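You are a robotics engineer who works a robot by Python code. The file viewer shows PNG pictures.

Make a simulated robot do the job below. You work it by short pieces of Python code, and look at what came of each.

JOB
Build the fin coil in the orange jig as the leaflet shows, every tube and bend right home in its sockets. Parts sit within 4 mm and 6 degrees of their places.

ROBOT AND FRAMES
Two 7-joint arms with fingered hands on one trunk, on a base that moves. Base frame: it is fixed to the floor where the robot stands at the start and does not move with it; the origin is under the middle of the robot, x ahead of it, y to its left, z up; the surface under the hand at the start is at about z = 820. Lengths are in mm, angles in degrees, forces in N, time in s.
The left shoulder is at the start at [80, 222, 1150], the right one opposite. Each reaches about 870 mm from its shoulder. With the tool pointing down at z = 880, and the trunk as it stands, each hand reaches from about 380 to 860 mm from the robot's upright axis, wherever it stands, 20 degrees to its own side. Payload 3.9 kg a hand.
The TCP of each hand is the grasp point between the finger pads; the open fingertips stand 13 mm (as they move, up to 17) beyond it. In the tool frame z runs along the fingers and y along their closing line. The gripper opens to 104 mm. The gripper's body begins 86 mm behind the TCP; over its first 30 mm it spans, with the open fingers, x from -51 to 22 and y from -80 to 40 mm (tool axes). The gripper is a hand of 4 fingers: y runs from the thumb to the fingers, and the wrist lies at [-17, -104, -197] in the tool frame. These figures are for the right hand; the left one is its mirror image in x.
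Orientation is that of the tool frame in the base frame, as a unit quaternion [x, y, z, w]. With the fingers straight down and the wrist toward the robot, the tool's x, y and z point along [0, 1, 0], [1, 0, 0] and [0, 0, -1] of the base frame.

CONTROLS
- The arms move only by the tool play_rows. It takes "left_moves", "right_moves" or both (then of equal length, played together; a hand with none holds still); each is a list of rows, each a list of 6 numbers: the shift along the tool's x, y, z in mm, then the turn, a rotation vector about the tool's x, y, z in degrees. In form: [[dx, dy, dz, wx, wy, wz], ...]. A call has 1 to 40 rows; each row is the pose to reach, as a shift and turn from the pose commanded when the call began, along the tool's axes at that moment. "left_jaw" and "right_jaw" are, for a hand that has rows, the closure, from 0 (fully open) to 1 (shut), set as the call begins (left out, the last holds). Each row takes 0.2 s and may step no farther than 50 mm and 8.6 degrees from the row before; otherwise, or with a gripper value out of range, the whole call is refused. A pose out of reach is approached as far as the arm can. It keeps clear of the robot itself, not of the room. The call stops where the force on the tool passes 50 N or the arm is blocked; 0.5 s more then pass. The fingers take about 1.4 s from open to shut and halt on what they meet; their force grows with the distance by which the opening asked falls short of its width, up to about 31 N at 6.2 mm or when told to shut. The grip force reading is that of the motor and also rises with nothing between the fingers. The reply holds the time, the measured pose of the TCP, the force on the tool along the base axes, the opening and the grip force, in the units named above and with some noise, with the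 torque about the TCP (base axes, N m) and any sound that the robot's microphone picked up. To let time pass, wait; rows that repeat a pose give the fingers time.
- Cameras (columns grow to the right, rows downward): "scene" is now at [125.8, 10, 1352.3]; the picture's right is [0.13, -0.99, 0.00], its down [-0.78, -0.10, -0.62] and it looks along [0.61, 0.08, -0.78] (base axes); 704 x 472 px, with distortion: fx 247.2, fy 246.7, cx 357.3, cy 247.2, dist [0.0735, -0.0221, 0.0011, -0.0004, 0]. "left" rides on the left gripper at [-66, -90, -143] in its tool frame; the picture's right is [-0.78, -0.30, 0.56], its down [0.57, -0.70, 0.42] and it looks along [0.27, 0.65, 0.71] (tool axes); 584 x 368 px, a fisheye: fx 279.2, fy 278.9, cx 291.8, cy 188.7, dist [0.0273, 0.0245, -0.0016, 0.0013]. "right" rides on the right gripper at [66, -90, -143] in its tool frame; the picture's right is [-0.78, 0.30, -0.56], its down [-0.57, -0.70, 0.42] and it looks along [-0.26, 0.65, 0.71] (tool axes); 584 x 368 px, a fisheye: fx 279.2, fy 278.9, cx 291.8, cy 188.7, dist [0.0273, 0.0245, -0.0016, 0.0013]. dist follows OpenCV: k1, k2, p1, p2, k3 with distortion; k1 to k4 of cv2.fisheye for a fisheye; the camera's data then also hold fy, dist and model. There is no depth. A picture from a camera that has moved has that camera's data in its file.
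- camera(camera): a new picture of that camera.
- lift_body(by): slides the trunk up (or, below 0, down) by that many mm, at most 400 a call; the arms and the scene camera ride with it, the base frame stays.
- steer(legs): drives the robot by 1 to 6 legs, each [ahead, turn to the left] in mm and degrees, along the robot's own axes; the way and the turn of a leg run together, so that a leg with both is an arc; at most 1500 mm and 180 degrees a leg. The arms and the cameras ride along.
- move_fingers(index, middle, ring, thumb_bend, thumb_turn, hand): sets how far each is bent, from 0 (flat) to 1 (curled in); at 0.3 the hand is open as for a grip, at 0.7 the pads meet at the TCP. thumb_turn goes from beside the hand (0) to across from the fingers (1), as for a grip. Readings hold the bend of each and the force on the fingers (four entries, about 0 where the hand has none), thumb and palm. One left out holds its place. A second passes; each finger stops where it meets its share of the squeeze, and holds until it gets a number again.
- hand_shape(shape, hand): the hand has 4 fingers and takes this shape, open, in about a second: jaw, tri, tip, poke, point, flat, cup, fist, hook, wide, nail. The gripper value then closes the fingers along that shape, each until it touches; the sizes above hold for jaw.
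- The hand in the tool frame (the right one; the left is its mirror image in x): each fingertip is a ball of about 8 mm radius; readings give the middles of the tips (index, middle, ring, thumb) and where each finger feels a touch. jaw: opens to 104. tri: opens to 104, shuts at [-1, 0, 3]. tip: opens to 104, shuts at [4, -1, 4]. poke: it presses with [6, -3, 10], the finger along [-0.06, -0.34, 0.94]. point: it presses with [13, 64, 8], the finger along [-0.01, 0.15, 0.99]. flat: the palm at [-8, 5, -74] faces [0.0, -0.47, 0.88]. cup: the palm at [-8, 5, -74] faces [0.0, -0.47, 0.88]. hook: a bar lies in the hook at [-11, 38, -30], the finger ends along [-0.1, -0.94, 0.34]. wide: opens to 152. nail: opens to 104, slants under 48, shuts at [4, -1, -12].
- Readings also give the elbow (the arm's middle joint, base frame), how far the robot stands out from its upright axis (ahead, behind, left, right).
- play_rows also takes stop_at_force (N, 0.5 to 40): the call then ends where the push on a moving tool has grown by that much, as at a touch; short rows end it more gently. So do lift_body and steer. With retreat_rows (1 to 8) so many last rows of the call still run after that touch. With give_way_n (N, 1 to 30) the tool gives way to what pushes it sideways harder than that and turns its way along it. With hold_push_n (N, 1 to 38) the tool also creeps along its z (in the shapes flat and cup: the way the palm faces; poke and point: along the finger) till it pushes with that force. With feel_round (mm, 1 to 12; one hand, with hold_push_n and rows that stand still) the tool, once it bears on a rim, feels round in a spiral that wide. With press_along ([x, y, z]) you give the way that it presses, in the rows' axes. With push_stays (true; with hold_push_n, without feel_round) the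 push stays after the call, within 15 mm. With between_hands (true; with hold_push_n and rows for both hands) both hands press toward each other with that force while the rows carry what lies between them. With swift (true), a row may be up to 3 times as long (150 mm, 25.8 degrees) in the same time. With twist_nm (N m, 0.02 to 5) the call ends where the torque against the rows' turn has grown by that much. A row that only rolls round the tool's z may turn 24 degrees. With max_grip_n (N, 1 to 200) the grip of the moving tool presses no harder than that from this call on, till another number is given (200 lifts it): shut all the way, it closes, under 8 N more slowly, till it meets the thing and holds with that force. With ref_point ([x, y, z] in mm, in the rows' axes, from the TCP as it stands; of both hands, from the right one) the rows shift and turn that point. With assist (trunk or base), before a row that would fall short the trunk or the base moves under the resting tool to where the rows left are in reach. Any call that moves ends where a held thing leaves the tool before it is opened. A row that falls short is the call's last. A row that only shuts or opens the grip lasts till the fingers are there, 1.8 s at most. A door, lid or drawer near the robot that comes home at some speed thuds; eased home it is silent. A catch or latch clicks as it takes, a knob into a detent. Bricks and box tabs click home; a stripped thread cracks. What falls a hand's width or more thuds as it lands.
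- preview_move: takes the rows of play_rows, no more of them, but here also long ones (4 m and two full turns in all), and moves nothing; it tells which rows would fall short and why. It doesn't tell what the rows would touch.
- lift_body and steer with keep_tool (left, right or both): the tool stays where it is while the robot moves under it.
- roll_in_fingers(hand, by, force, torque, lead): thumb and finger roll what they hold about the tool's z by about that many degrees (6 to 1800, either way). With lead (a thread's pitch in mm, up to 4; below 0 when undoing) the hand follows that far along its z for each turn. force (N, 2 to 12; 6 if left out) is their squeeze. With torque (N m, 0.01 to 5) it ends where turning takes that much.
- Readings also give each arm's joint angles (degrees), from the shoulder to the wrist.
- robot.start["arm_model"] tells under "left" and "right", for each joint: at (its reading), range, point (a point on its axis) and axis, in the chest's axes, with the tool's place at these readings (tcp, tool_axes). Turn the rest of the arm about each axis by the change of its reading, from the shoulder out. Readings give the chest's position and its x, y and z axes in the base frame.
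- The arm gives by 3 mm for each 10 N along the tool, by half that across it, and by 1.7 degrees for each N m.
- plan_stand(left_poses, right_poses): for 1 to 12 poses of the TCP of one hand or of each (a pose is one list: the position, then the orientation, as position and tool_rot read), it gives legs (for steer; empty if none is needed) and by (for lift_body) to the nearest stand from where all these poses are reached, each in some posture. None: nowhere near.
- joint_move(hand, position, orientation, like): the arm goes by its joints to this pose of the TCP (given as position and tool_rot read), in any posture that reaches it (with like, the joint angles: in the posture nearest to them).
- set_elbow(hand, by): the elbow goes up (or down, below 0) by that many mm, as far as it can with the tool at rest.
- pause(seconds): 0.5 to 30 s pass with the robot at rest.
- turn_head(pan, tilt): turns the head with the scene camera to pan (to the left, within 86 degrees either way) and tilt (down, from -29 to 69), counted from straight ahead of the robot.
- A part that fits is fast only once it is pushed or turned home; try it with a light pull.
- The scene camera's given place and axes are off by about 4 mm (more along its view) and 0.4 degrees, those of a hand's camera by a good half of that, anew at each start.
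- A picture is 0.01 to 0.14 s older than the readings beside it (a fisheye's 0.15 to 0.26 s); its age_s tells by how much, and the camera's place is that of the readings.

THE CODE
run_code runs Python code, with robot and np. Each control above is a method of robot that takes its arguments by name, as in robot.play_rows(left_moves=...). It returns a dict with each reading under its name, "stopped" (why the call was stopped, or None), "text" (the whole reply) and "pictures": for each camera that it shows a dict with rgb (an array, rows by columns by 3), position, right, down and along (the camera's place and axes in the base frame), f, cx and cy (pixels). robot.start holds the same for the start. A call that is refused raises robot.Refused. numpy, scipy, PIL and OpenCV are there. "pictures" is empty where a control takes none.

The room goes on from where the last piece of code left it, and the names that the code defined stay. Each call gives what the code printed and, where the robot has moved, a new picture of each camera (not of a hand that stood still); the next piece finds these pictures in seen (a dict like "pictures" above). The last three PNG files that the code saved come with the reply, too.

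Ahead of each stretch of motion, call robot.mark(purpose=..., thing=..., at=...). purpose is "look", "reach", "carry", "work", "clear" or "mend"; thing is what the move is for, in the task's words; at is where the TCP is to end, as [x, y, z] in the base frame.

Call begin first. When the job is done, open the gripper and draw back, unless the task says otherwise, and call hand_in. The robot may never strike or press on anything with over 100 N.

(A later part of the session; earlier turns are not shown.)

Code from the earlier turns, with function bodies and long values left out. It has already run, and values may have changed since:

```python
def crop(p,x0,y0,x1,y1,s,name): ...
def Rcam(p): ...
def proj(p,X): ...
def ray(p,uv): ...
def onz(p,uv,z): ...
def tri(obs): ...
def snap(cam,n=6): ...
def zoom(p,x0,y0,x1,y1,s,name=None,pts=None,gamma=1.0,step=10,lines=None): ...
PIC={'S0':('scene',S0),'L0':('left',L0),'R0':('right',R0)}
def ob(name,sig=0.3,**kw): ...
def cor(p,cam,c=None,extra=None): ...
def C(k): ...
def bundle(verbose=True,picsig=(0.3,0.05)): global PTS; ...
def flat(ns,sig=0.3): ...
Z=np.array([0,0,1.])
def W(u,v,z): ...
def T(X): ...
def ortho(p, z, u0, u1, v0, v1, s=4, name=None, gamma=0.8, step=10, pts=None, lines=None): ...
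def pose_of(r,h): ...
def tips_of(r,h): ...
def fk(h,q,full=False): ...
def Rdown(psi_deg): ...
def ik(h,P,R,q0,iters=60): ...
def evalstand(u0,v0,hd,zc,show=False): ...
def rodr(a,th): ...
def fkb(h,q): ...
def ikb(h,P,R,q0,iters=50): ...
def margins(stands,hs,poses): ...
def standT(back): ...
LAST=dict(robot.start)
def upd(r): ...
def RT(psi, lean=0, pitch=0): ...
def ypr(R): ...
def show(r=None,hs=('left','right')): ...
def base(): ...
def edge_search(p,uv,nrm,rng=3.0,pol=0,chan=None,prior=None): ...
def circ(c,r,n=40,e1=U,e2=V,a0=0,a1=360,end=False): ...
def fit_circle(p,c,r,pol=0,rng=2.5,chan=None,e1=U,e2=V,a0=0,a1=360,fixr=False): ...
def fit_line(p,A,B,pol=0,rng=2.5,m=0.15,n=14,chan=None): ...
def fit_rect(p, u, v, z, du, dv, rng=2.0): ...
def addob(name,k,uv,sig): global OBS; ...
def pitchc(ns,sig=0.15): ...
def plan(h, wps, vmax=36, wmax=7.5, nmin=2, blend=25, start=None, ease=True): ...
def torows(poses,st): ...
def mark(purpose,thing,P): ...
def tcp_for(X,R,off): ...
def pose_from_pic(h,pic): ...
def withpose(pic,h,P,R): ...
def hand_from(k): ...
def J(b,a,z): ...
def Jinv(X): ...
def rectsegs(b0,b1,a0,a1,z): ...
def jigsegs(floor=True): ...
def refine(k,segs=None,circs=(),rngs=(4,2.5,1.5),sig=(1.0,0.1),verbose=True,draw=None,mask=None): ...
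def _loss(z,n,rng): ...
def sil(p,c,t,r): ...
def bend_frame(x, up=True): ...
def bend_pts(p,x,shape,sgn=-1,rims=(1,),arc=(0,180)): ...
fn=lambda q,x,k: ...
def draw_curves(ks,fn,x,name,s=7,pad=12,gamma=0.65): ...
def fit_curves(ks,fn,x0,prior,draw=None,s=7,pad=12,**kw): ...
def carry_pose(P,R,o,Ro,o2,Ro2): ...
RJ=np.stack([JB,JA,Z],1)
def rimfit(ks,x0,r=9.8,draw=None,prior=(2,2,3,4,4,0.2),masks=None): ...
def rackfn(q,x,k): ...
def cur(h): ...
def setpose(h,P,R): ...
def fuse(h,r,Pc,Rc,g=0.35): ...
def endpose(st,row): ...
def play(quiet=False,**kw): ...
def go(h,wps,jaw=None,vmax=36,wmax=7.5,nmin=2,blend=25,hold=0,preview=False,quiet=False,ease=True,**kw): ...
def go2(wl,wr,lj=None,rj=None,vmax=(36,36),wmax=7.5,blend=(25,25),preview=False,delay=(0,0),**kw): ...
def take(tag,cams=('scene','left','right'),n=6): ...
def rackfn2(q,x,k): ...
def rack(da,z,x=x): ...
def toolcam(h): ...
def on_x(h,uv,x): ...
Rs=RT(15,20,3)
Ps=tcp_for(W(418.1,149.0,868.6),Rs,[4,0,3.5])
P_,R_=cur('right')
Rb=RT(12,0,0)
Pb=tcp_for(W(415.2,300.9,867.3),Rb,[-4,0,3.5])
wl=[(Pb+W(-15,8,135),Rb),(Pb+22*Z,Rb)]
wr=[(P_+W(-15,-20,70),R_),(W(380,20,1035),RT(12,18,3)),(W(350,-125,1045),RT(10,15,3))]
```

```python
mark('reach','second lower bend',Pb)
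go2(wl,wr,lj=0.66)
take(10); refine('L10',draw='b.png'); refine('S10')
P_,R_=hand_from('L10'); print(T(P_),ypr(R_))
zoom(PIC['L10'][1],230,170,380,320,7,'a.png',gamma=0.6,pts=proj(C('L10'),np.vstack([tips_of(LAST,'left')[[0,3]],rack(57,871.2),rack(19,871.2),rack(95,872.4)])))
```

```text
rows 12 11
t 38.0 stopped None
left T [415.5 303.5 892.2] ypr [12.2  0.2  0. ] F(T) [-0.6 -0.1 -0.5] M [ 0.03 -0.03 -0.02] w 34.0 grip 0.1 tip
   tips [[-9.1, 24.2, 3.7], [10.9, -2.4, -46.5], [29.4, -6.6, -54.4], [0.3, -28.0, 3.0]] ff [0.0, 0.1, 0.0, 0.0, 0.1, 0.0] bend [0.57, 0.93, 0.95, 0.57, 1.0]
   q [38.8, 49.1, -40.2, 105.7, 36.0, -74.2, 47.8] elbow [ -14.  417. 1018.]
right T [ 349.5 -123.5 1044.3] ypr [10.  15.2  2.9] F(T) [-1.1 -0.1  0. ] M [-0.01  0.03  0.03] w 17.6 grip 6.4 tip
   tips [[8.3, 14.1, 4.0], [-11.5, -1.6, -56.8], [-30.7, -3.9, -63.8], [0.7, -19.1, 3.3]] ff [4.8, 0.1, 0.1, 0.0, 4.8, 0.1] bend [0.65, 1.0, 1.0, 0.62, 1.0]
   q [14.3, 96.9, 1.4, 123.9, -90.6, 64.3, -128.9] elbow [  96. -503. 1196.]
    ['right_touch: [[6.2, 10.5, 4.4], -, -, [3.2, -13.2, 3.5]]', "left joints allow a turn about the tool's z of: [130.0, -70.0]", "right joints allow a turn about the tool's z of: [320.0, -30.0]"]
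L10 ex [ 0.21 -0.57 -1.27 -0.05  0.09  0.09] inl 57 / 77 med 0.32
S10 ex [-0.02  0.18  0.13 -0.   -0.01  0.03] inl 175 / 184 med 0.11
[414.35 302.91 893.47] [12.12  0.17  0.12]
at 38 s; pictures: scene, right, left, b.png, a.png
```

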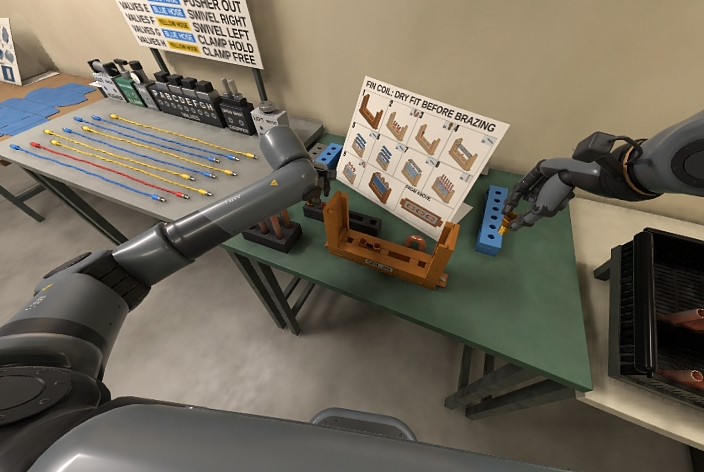

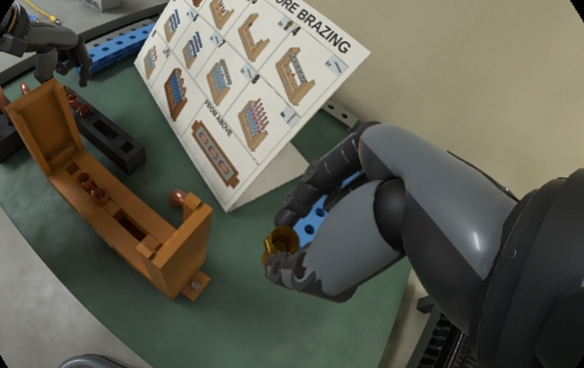

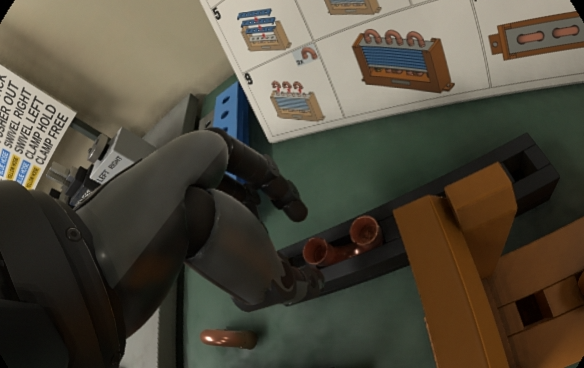

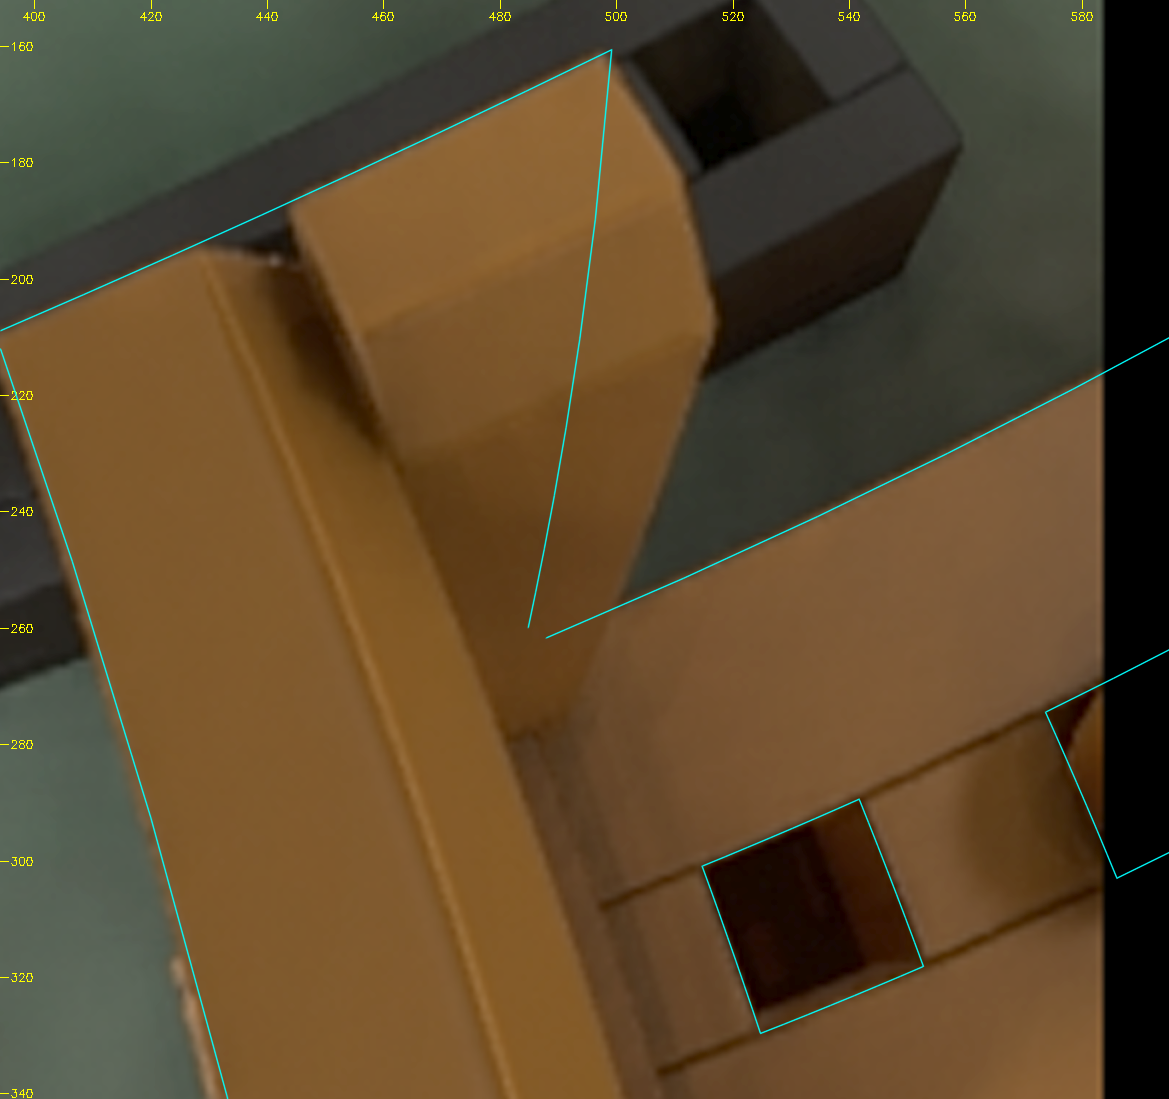

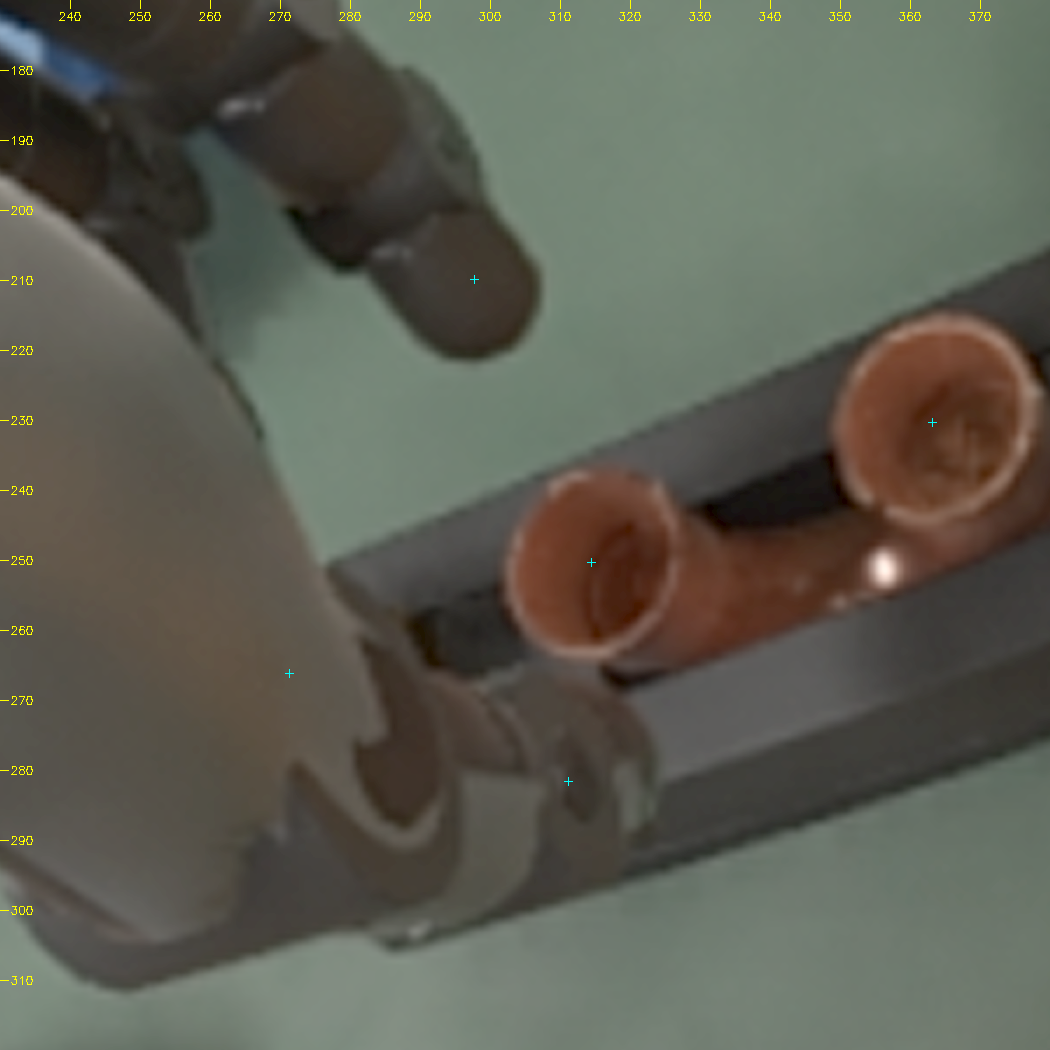

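```python
refine('R10')
zoom(PIC['R10'][1],270,70,380,190,9,'a.png',gamma=0.6)
zoom(PIC['S10'][1],455,140,520,205,14,'b.png',gamma=0.6)
ortho(C('R10'),831,560,900,-260,60,3,'c.png',step=20,gamma=0.6)
```

```text
R10 ex [ 0.08  0.44 -0.09  0.06 -0.03  0.04] inl 186 / 205 med 0.12
at 38 s; pictures: a.png, b.png, c.png
```

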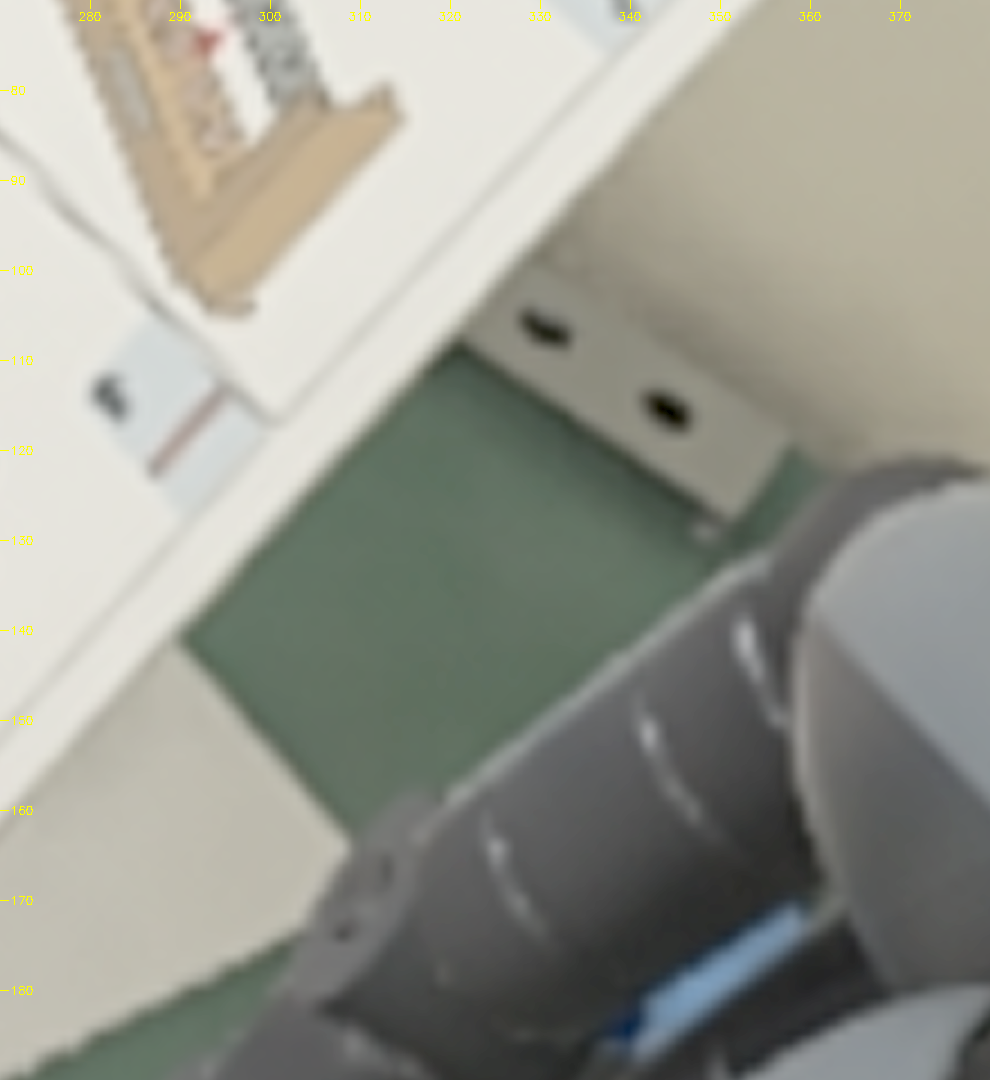

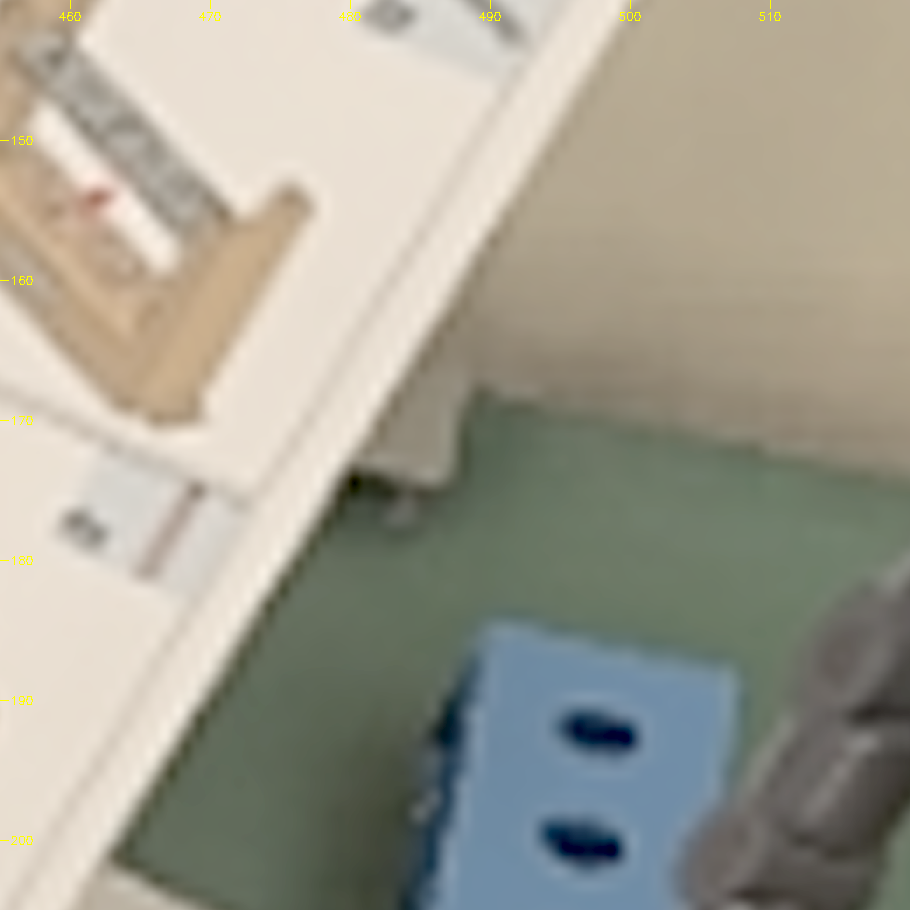

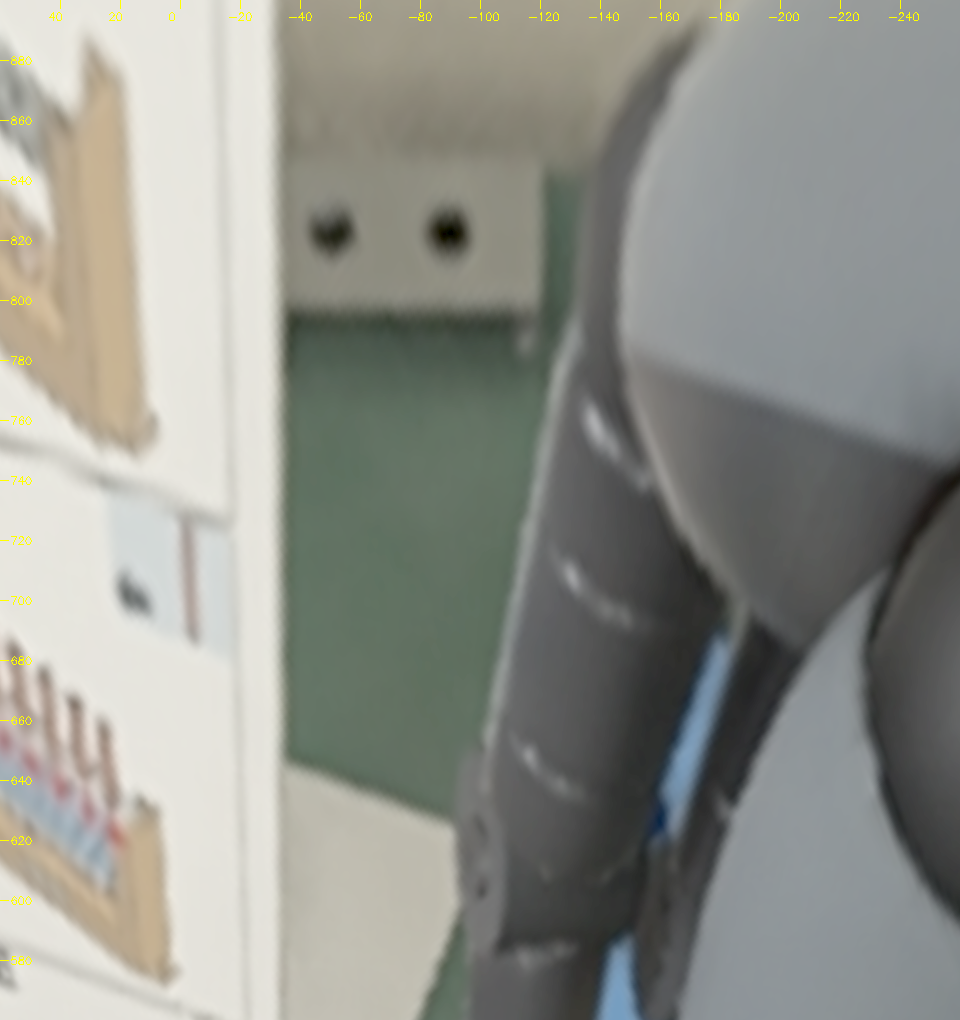

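```python
setpose('left',*hand_from('L10'))
Pb=tcp_for(W(415.2,300.9,867.9),Rb,[-4,-1,3.5]); print(T(Pb))
go('left',[(Pb+7*Z,Rb)],vmax=12,quiet=True)
go('left',[(Pb,Rb)],vmax=4,stop_at_force=2.5)
take(11,('left',)); refine('L11',segs=jigsegs()[:4]+jigsegs()[16:18]+jigsegs()[20:22]); P_,R_=hand_from('L11'); print(T(P_),ypr(R_))
zoom(PIC['L11'][1],230,170,380,320,7,'a.png',gamma=0.6,pts=proj(C('L11'),np.vstack([tips_of(LAST,'left')[[0,3]],rack(57,871.2),rack(19,871.2)])))
```

```text
[415.35 305.02 871.4 ]
t 39.9 stopped None
left T [415.9 306.  870.2] ypr [12.  -0.2 -0.1] F(T) [ 0.6 -0.2 -0.9] M [ 0.01  0.01 -0.02] w 34.0 grip 0.1 tip
   tips [[-9.1, 24.2, 3.7], [10.9, -2.4, -46.5], [29.4, -6.6, -54.4], [0.3, -28.0, 3.0]] ff [0.0, 0.0, 0.1, 0.0, 0.0, 0.0] bend [0.57, 0.93, 0.95, 0.57, 1.0]
   q [37.3, 48.2, -41.0, 103.9, 34.4, -71.3, 47.7] elbow [ -17.  415. 1012.]
    ['right_touch: [[5.6, 9.3, 3.7], -, -, [3.3, -13.6, 3.5]]', "left joints allow a turn about the tool's z of: [130.0, -70.0]"]
L11 ex [ 0.59  0.1   0.86  0.04 -0.   -0.08] inl 36 / 51 med 0.24
[416.49 305.63 870.04] [11.99 -0.3  -0.14]
at 40 s; pictures: scene, left, a.png
```

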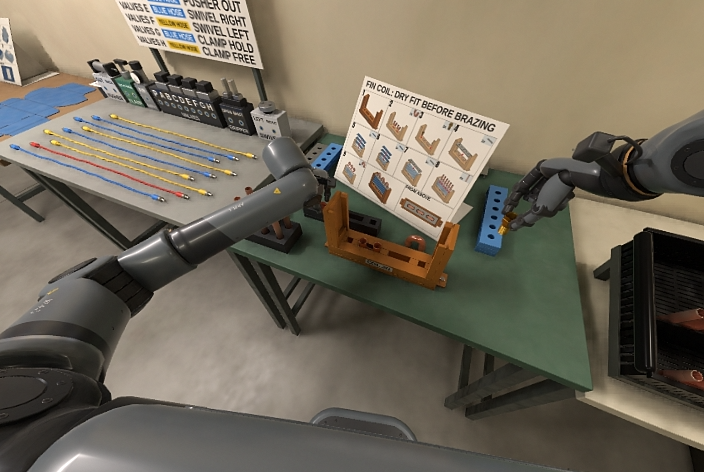

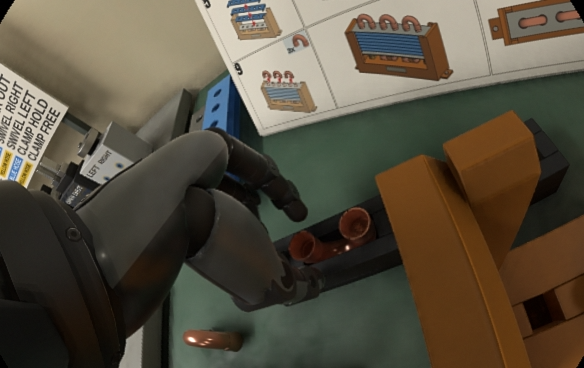

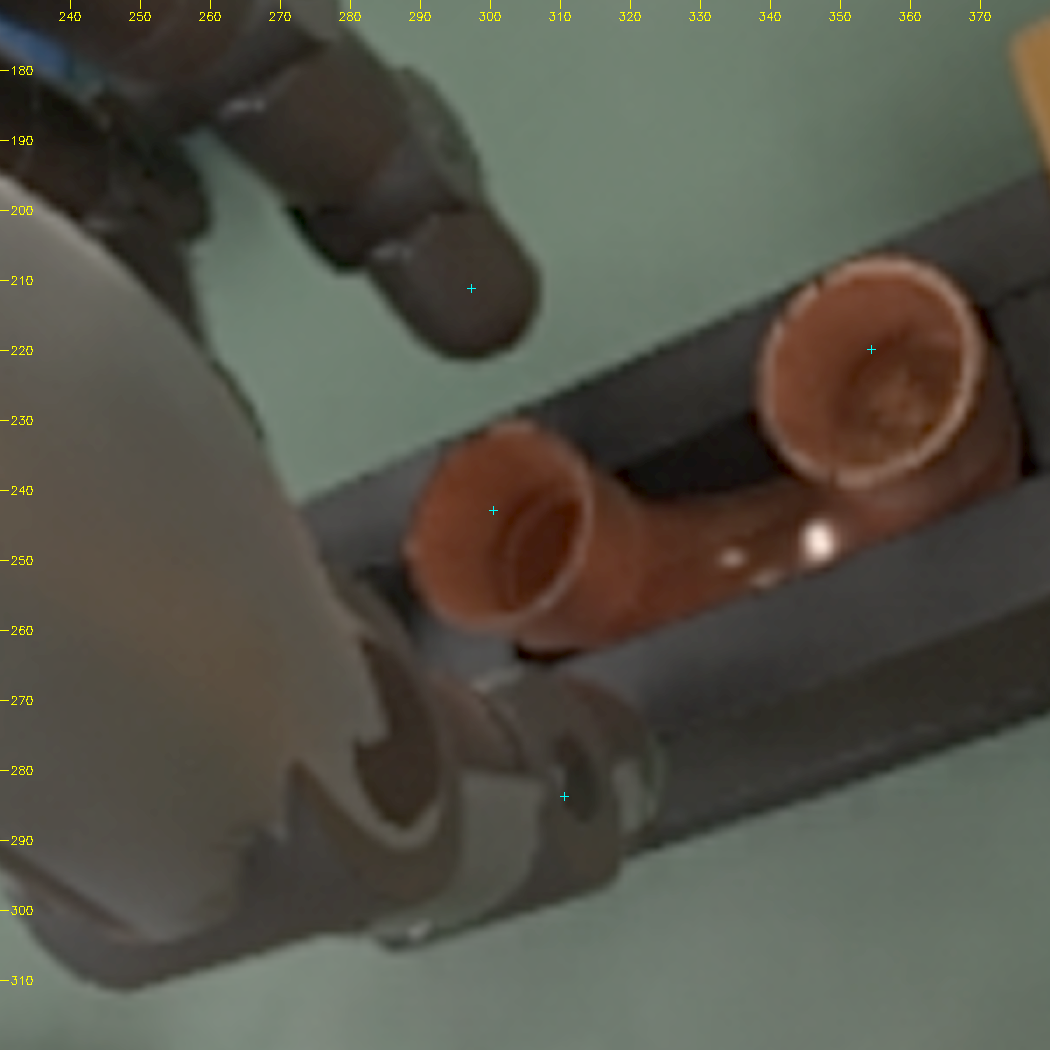

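```python
q=toolcam('left')
for uv in((301.3,245.3),(354.3,223.2)): print(onz(q,uv,-1.0))
play(left_moves=[[0,-1.2,0,0,0,0]]*8,left_jaw=1.0,max_grip_n=18)
```

```text
[[-4.22 -4.06 -1.  ]]
[[-40.69 -11.28  -1.  ]]
t 41.9 stopped None
left T [414.8 305.2 871. ] ypr [12.1 -0.3 -0. ] F(T) [ 0.3  0.1 -0.5] M [0.01 0.01 0.07] w 11.4 grip 18.3 tip
   tips [[-8.0, 11.9, 4.4], [11.3, -3.3, -53.2], [29.7, -6.8, -60.9], [2.1, -17.1, 2.4]] ff [17.2, 0.1, 0.1, 0.1, 17.4, 0.0] bend [0.67, 0.98, 1.0, 0.64, 1.0]
   q [37.1, 48.2, -41.1, 104.2, 34.2, -71.4, 48.0] elbow [ -17.  417. 1008.]
    ['left_mean force: [-0.04, -0.31, 0.14]', 'left_touch: [[-6.2, 6.3, 4.6], -, -, [-0.1, -10.9, 3.4]]', 'right_mean force: [0.12, -0.12, -0.29]', 'right_touch: [[5.1, 8.7, 3.9], -, -, [2.8, -12.4, 3.3]]', "left joints allow a turn about the tool's z of: [130.0, -70.0]"]
at 42 s; pictures: scene, left
```

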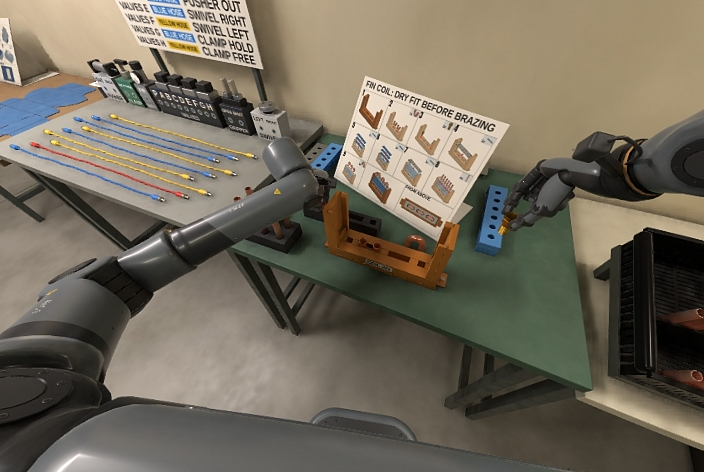

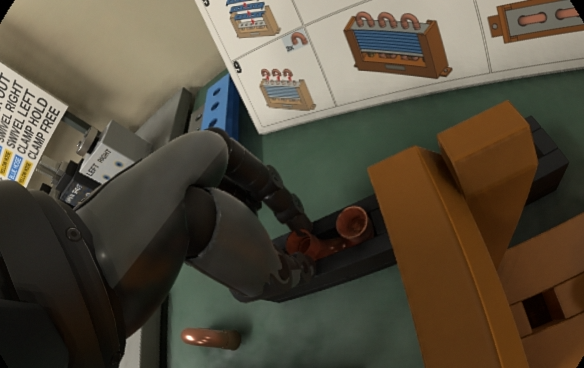

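```python
P_,R_=cur('left')
Rb2=RT(10.7,0,0); tgt=tcp_for(J(0,-19,871.2+43),Rb2,[-3.5,-2.5,-0.5]); print(T(tgt))
mark('carry','second lower bend',tgt-43*Z)
go('left',[(P_+38*Z,R_)],vmax=12,quiet=True); print(LAST['left_width'],LAST['left_finger forces'],LAST['left_contact_force'])
go('left',[(W(413,296,1003),Rb),(W(400,165,1003),Rb2),(tgt+22*Z,Rb2),(tgt,Rb2)],vmax=32,blend=22)
take(12); refine('L12'); refine('S12'); refine('R12')
P_,R_=hand_from('L12'); print(T(P_),ypr(R_))
fn=lambda q,x,k: bend_pts(q,x[:6],x[6:9],-1,(-1,),(60,180))
o=Jinv(P_+R_@np.array([-22.3,-6.3,-0.5])); print(o)
draw_curves(['L12','R12','S12'],fn,np.r_[o,0,0,0,18,7.8,9.8],'a.png',pad=25)
```

```text
[335.83  71.1  913.7 ]
11.6 [18.1, 0.0, 0.0, 0.1, 18.0, 0.0] [-0.1, -1.1, -0.4]
t 46.5 stopped None
left T [335.4  70.6 913.3] ypr [10.4  0.2  0. ] F(T) [ 1.2 -0.8 -0.6] M [0.04 0.01 0.01] w 11.5 grip 17.9 tip
   tips [[-8.0, 11.9, 4.4], [11.2, -2.2, -56.8], [30.2, -4.0, -65.6], [-0.2, -15.9, 3.4]] ff [19.3, 0.1, 0.0, 0.0, 19.0, 0.0] bend [0.67, 1.0, 1.0, 0.65, 1.0]
   q [48.5, 32.6, -59.3, 122.2, 24.3, -97.6, 74.5] elbow [ 56. 350. 999.]
    ['left_touch: [[-6.6, 7.8, 3.7], -, -, [-1.8, -9.5, 3.5]]', 'right_touch: [[6.3, 8.8, 3.9], -, -, [3.3, -11.9, 2.3]]', "left joints allow a turn about the tool's z of: [250.0, -80.0]"]
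L12 ex [ 0.33 -2.53 -2.77 -0.12 -0.09  0.06] inl 177 / 234 med 0.23
S12 ex [ 0.15  0.24  0.09 -0.03 -0.01 -0.02] inl 110 / 149 med 0.2
R12 ex [-0.15  0.61 -0.14 -0.03 -0.02  0.04] inl 137 / 182 med 0.15
[335.7   68.68 916.07] [10.47  0.3   0.07]
[ -0.39 -40.6  916.46]
at 47 s; pictures: scene, left, a.png
```

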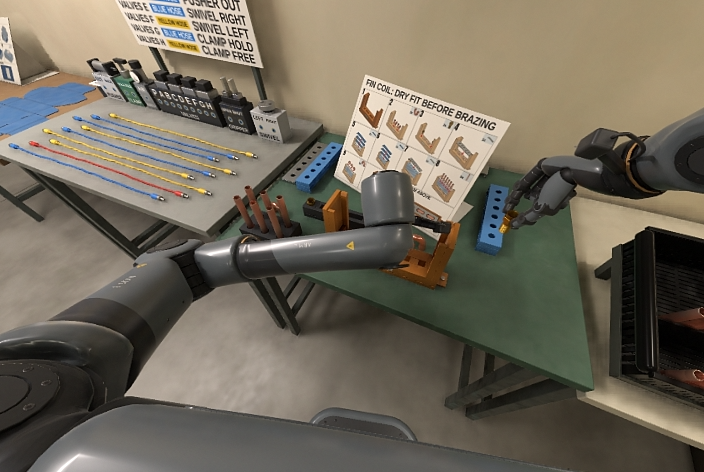

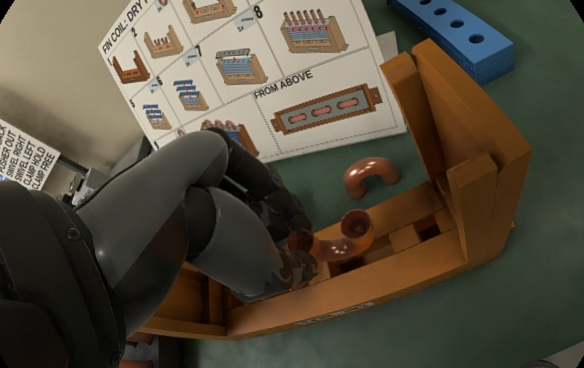

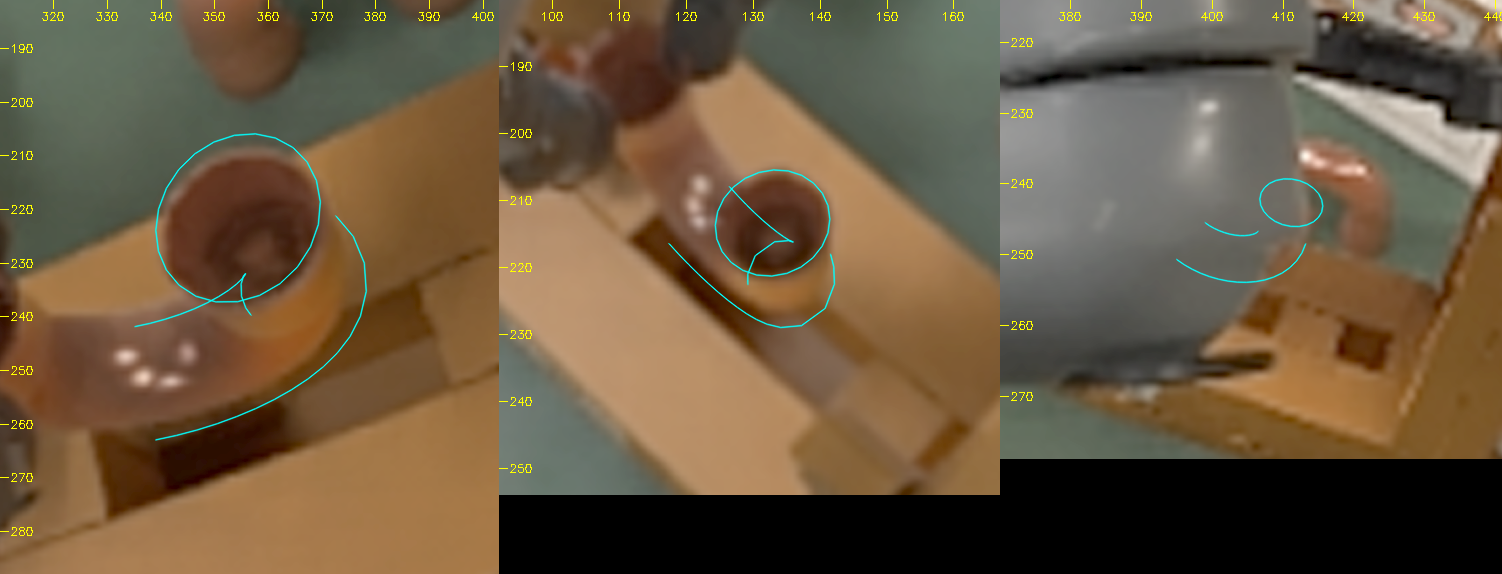

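```python
refine('L12',draw='b.png',sig=(2,0.2))
fn=lambda q,x,k: bend_pts(q,x[:6],[17.8,7.8,9.8],-1,(-1,),(50,180))
x,sd=fit_curves(['L12','R12'],fn,[0,-40,914,8,0,0],[2,2,3,8,5,4],draw='a.png',pad=20,rngs=(4,3,2,1.3))
print(x,sd); o,R=bend_frame(x); print('rims',Jinv(o+19*R[:,1]),Jinv(o-19*R[:,1]),'bottom',Jinv(o-(36.8)*R[:,2]))
P_,R_=hand_from('L12'); print(T(P_),ypr(R_), 'held rim in tool',R_.T@(o+19*R[:,1]-P_))
```

```text
L12 ex [ 0.56 -2.76 -2.83 -0.17 -0.16  0.15] inl 183 / 235 med 0.24
[  2.45 -39.88 915.3   10.17   0.68  -4.94] [0.51 0.32 0.78 1.22 0.74 0.94]
rims [  4.1  -21.24 918.64] [  0.81 -58.51 911.96] bottom [  2.3  -33.37 879.08]
[335.71  68.67 916.21] [10.47  0.42  0.08] held rim in tool [-4.09  1.69 -2.46]
at 47 s; pictures: b.png, a.png
```

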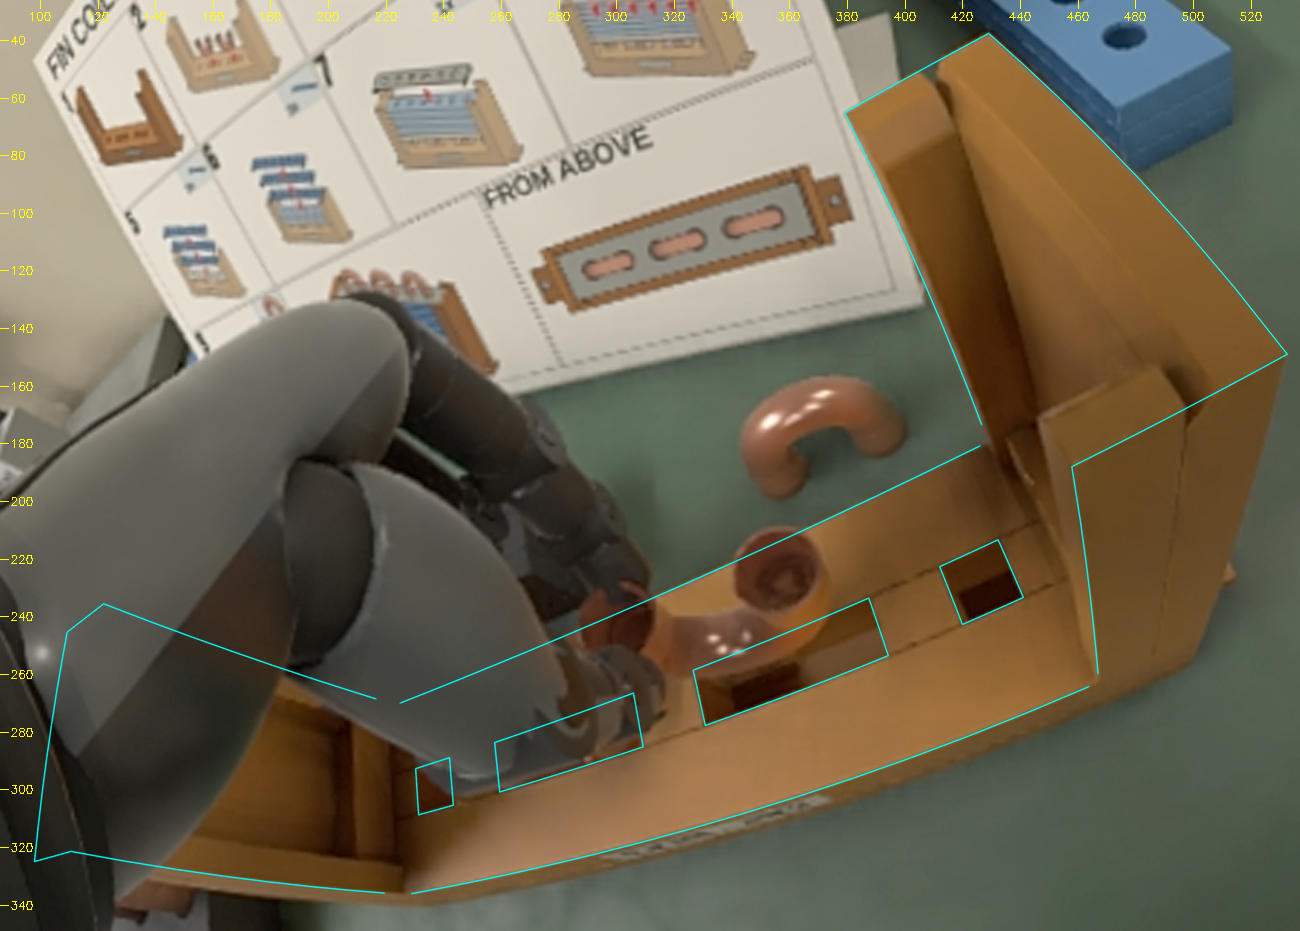

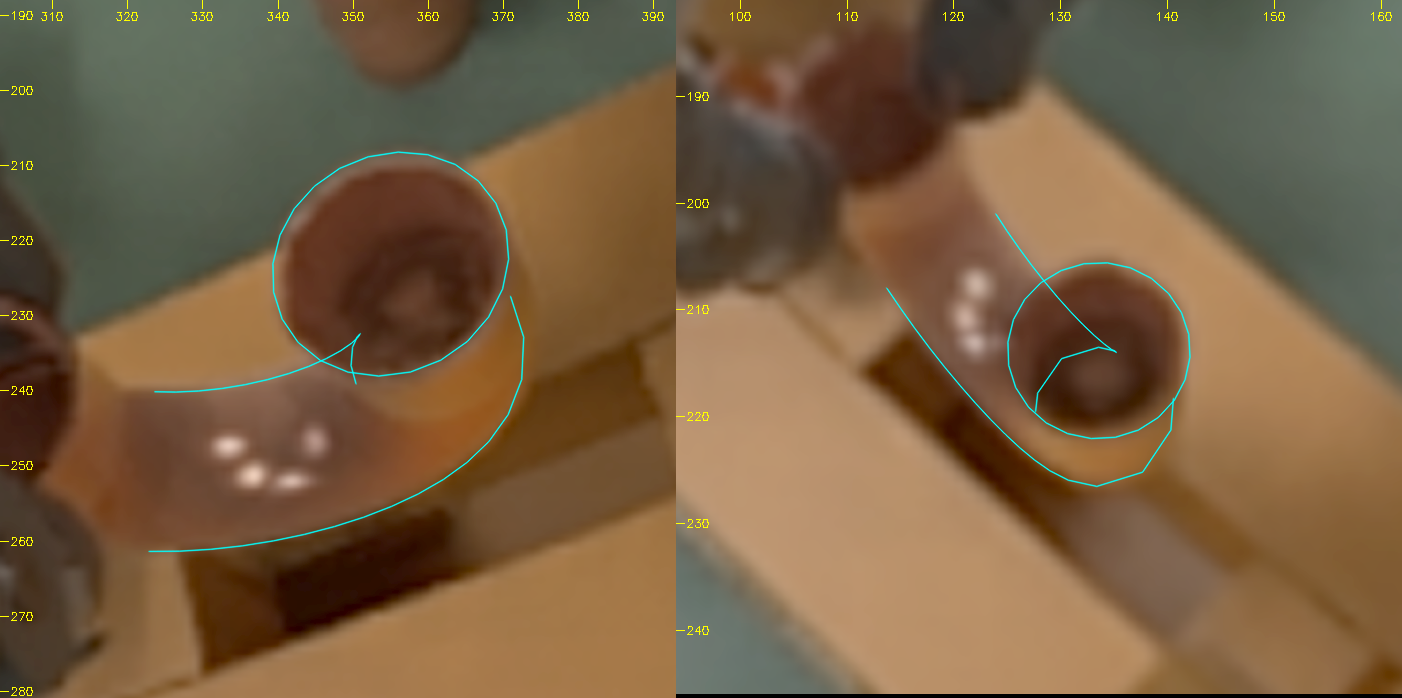

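```python
setpose('left',P_,R_)
o,Ro=bend_frame([2.2,-39.9,915.3,10,0.7,-4.3])
P1,R1=carry_pose(P_,R_,o,Ro,J(0,-38,903),RJ); print(T(P1),ypr(R1))
go('left',[(P1,R1)],vmax=10,wmax=4.5,quiet=True)
go('left',[(P1-31*Z,R1)],vmax=5,stop_at_force=3.5)
take(13,('left','right')); refine('L13',sig=(2,0.2)); refine('R13')
x,sd=fit_curves(['L13','R13'],lambda q,x,k: bend_pts(q,x[:6],[17.8,7.8,9.8],-1,(-1,),(130,180)),[0,-38,873,0,0,0],[1,2,3,5,2,2],draw='a.png',pad=30,rngs=(4,3,2,1.3)); print(x)
```

```text
[331.86  70.3  900.  ] [14.9  -9.48  1.64]
t 49.9 stopped stopped in row 8 (left hand): the force on the tool changed by as much as was asked; the commanded pose now lies on the row's line, as far along as the tool got
left T [330.8  71.6 869.8] ypr [14.8 -9.8  1.5] F(T) [1.1 0.2 0.3] M [0.05 0.01 0.  ] w 11.6 grip 17.8 tip
   tips [[-8.0, 11.9, 4.4], [11.2, -2.2, -56.8], [30.2, -4.0, -65.6], [0.3, -15.9, 2.7]] ff [19.6, 0.0, 0.1, 0.1, 19.8, 0.0] bend [0.66, 1.0, 1.0, 0.65, 1.0]
   q [39.4, 34.9, -58.9, 122.4, 20.0, -87.3, 80.1] elbow [ 18. 362. 970.]
    ['left_touch: [[-6.6, 8.2, 4.2], -, -, [-1.0, -10.4, 2.5]]', 'right_touch: [[6.1, 8.8, 4.2], -, -, [2.8, -12.0, 2.9]]', "left joints allow a turn about the tool's z of: [250.0, -80.0]", "stopped in row 8 (left hand): the force on the tool changed by as much as was asked; the commanded pose now lies on the row's line, as far along as the tool got"]
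L13 ex [ 1.06 -1.11 -1.17  0.27 -0.17  0.03] inl 130 / 218 med 0.38
R13 ex [ 0.12  0.41  0.16 -0.05 -0.05 -0.01] inl 141 / 191 med 0.16
[ -0.86 -37.74 874.66  -1.19   4.05  -0.37]
at 50 s; pictures: scene, left, a.png
```

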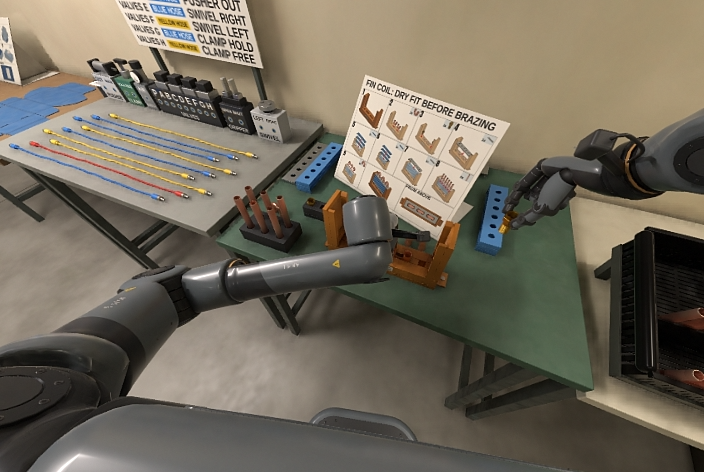

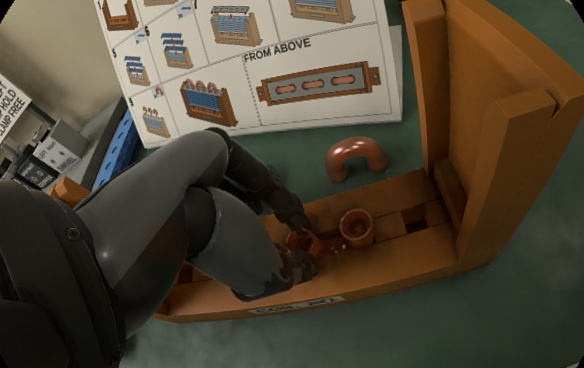

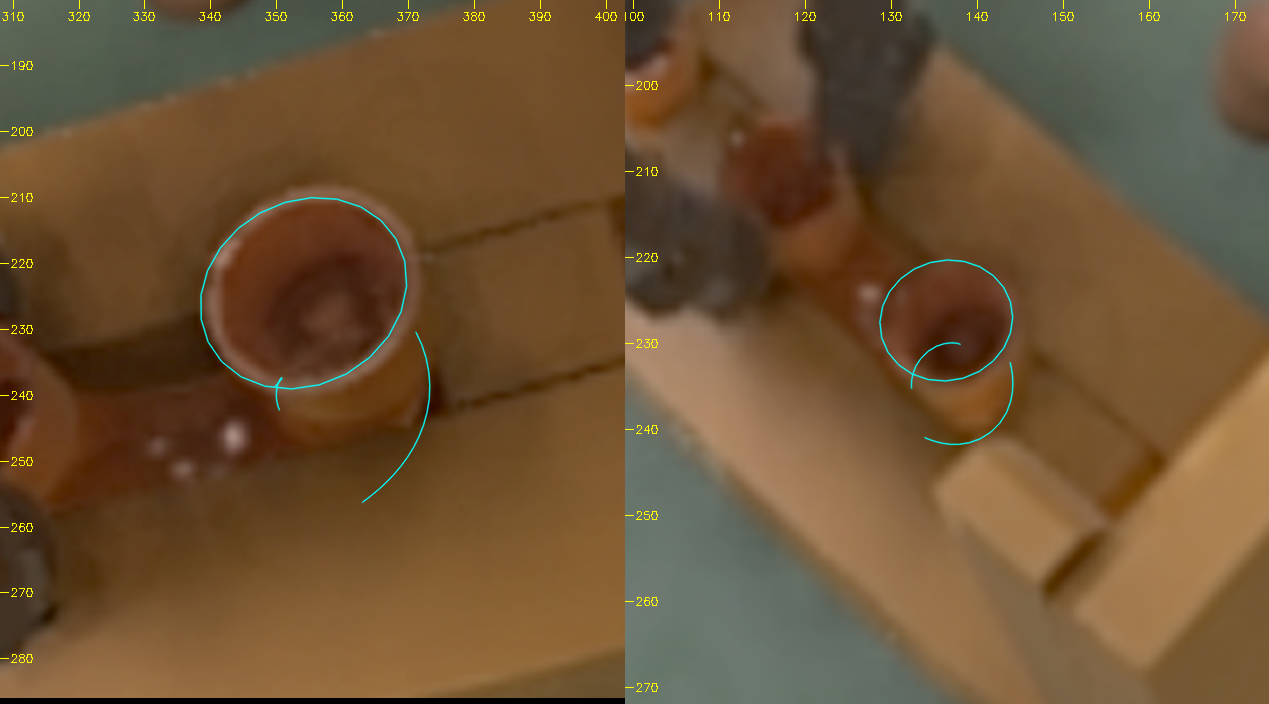

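```python
P_,R_=cur('left')
mark('clear','second lower bend',P_+40*Z)
play(left_moves=[list(R_.T@(1.0*Z))+[0,0,0]]*2,left_jaw=0.68)
P_,R_=cur('left')
Rl=RT(-14,-20,3); Pl=tcp_for(rack(95,868.4),Rl,[-4,-1,3.5]); print(T(Pl))
wl=[(P_+45*Z,R_),(W(385,140,1008),RT(8,-10,2)),(W(410,300,1008),RT(-10,-18,3)),(Pl+70*Z,Rl),(Pl+20*Z,Rl)]
Rr=RT(10,20,3); Pr=tcp_for(J(0,95,868.6),Rr,[4,-1.5,3.5]); print(T(Pr))
wr=[(W(340,20,1040),Rr),(Pr+W(0,-25,110),Rr),(Pr+42*Z,Rr)]
go2(wl,wr,preview=True,delay=(0,5))
```

```text
t 50.7 stopped None
left T [333.   71.4 871.6] ypr [14.8 -9.8  1.5] F(T) [-0.3 -0.1  0.4] M [ 0.   -0.01  0.01] w 17.0 grip 0.0 tip
   tips [[-7.8, 14.9, 4.0], [11.2, -2.2, -56.8], [30.2, -4.0, -65.6], [0.2, -19.2, 3.0]] ff [0.0, 0.0, 0.0, 0.0, 0.0, 0.0] bend [0.63, 1.0, 1.0, 0.63, 1.0]
   q [39.4, 34.9, -58.8, 122.5, 20.0, -87.4, 80.1] elbow [ 18. 362. 970.]
    ['right_touch: [[5.6, 9.4, 3.9], -, -, [2.8, -12.0, 3.0]]', "left joints allow a turn about the tool's z of: [250.0, -80.0]"]
[416.77 343.42 870.27]
[336.98 176.64 870.44]
rows 15 17
17 every row is in reach
left fingertips at the last pose, as now bent (base frame): [[502.0, 204.0, 889.0], [508.0, 245.0, 941.0], [516.0, 264.0, 941.0], [475.0, 229.0, 889.0]]
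right fingertips at the last pose, as now bent (base frame): [[387.0, 88.0, 912.0], [370.0, 50.0, 963.0], [366.0, 30.0, 963.0], [354.0, 82.0, 911.0]]
at 51 s; pictures: scene, left
```

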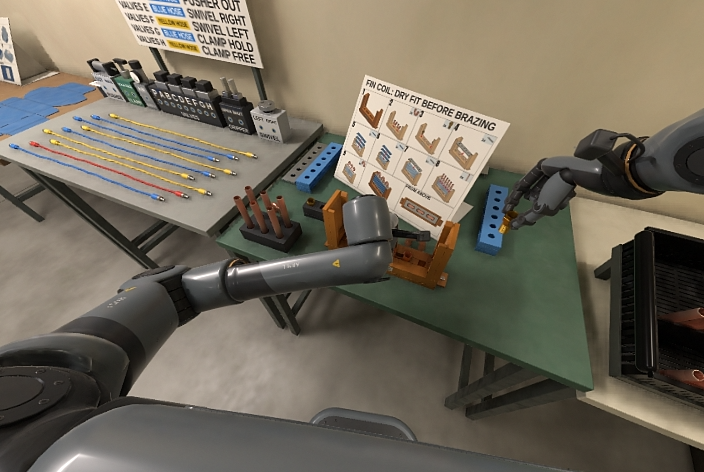

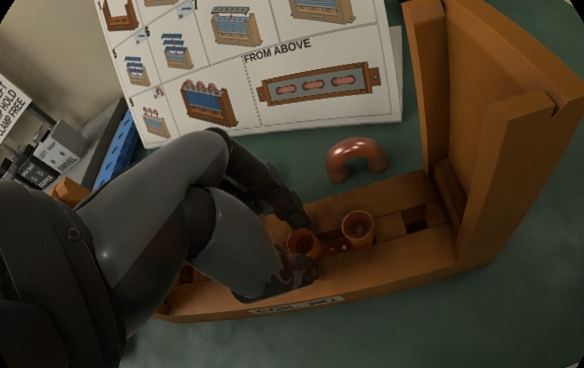

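```python
r=robot.camera(camera='left'); p=r['pictures']['left']; print(r['text'],p['age_s'])
zoom(p,230,170,380,320,6,'a.png',gamma=0.6)
print(robot.preview_move(left_moves=[[0,0,0,0,0,0]])['text'], tips_of(LAST,'left'))
```

```text
taken 0.206
every row is in reach
left fingertips at the last pose, as now bent (base frame): [[361.0, -29.0, 868.0], [336.0, 0.0, 920.0], [334.0, 20.0, 926.0], [313.0, -20.0, 869.0]] [[354.57 -29.45 868.61]
 [339.47  -0.05 925.69]
 [338.2   20.2  931.16]
 [320.63 -20.75 869.1 ]]
at 51 s; pictures: scene, left, a.png
```

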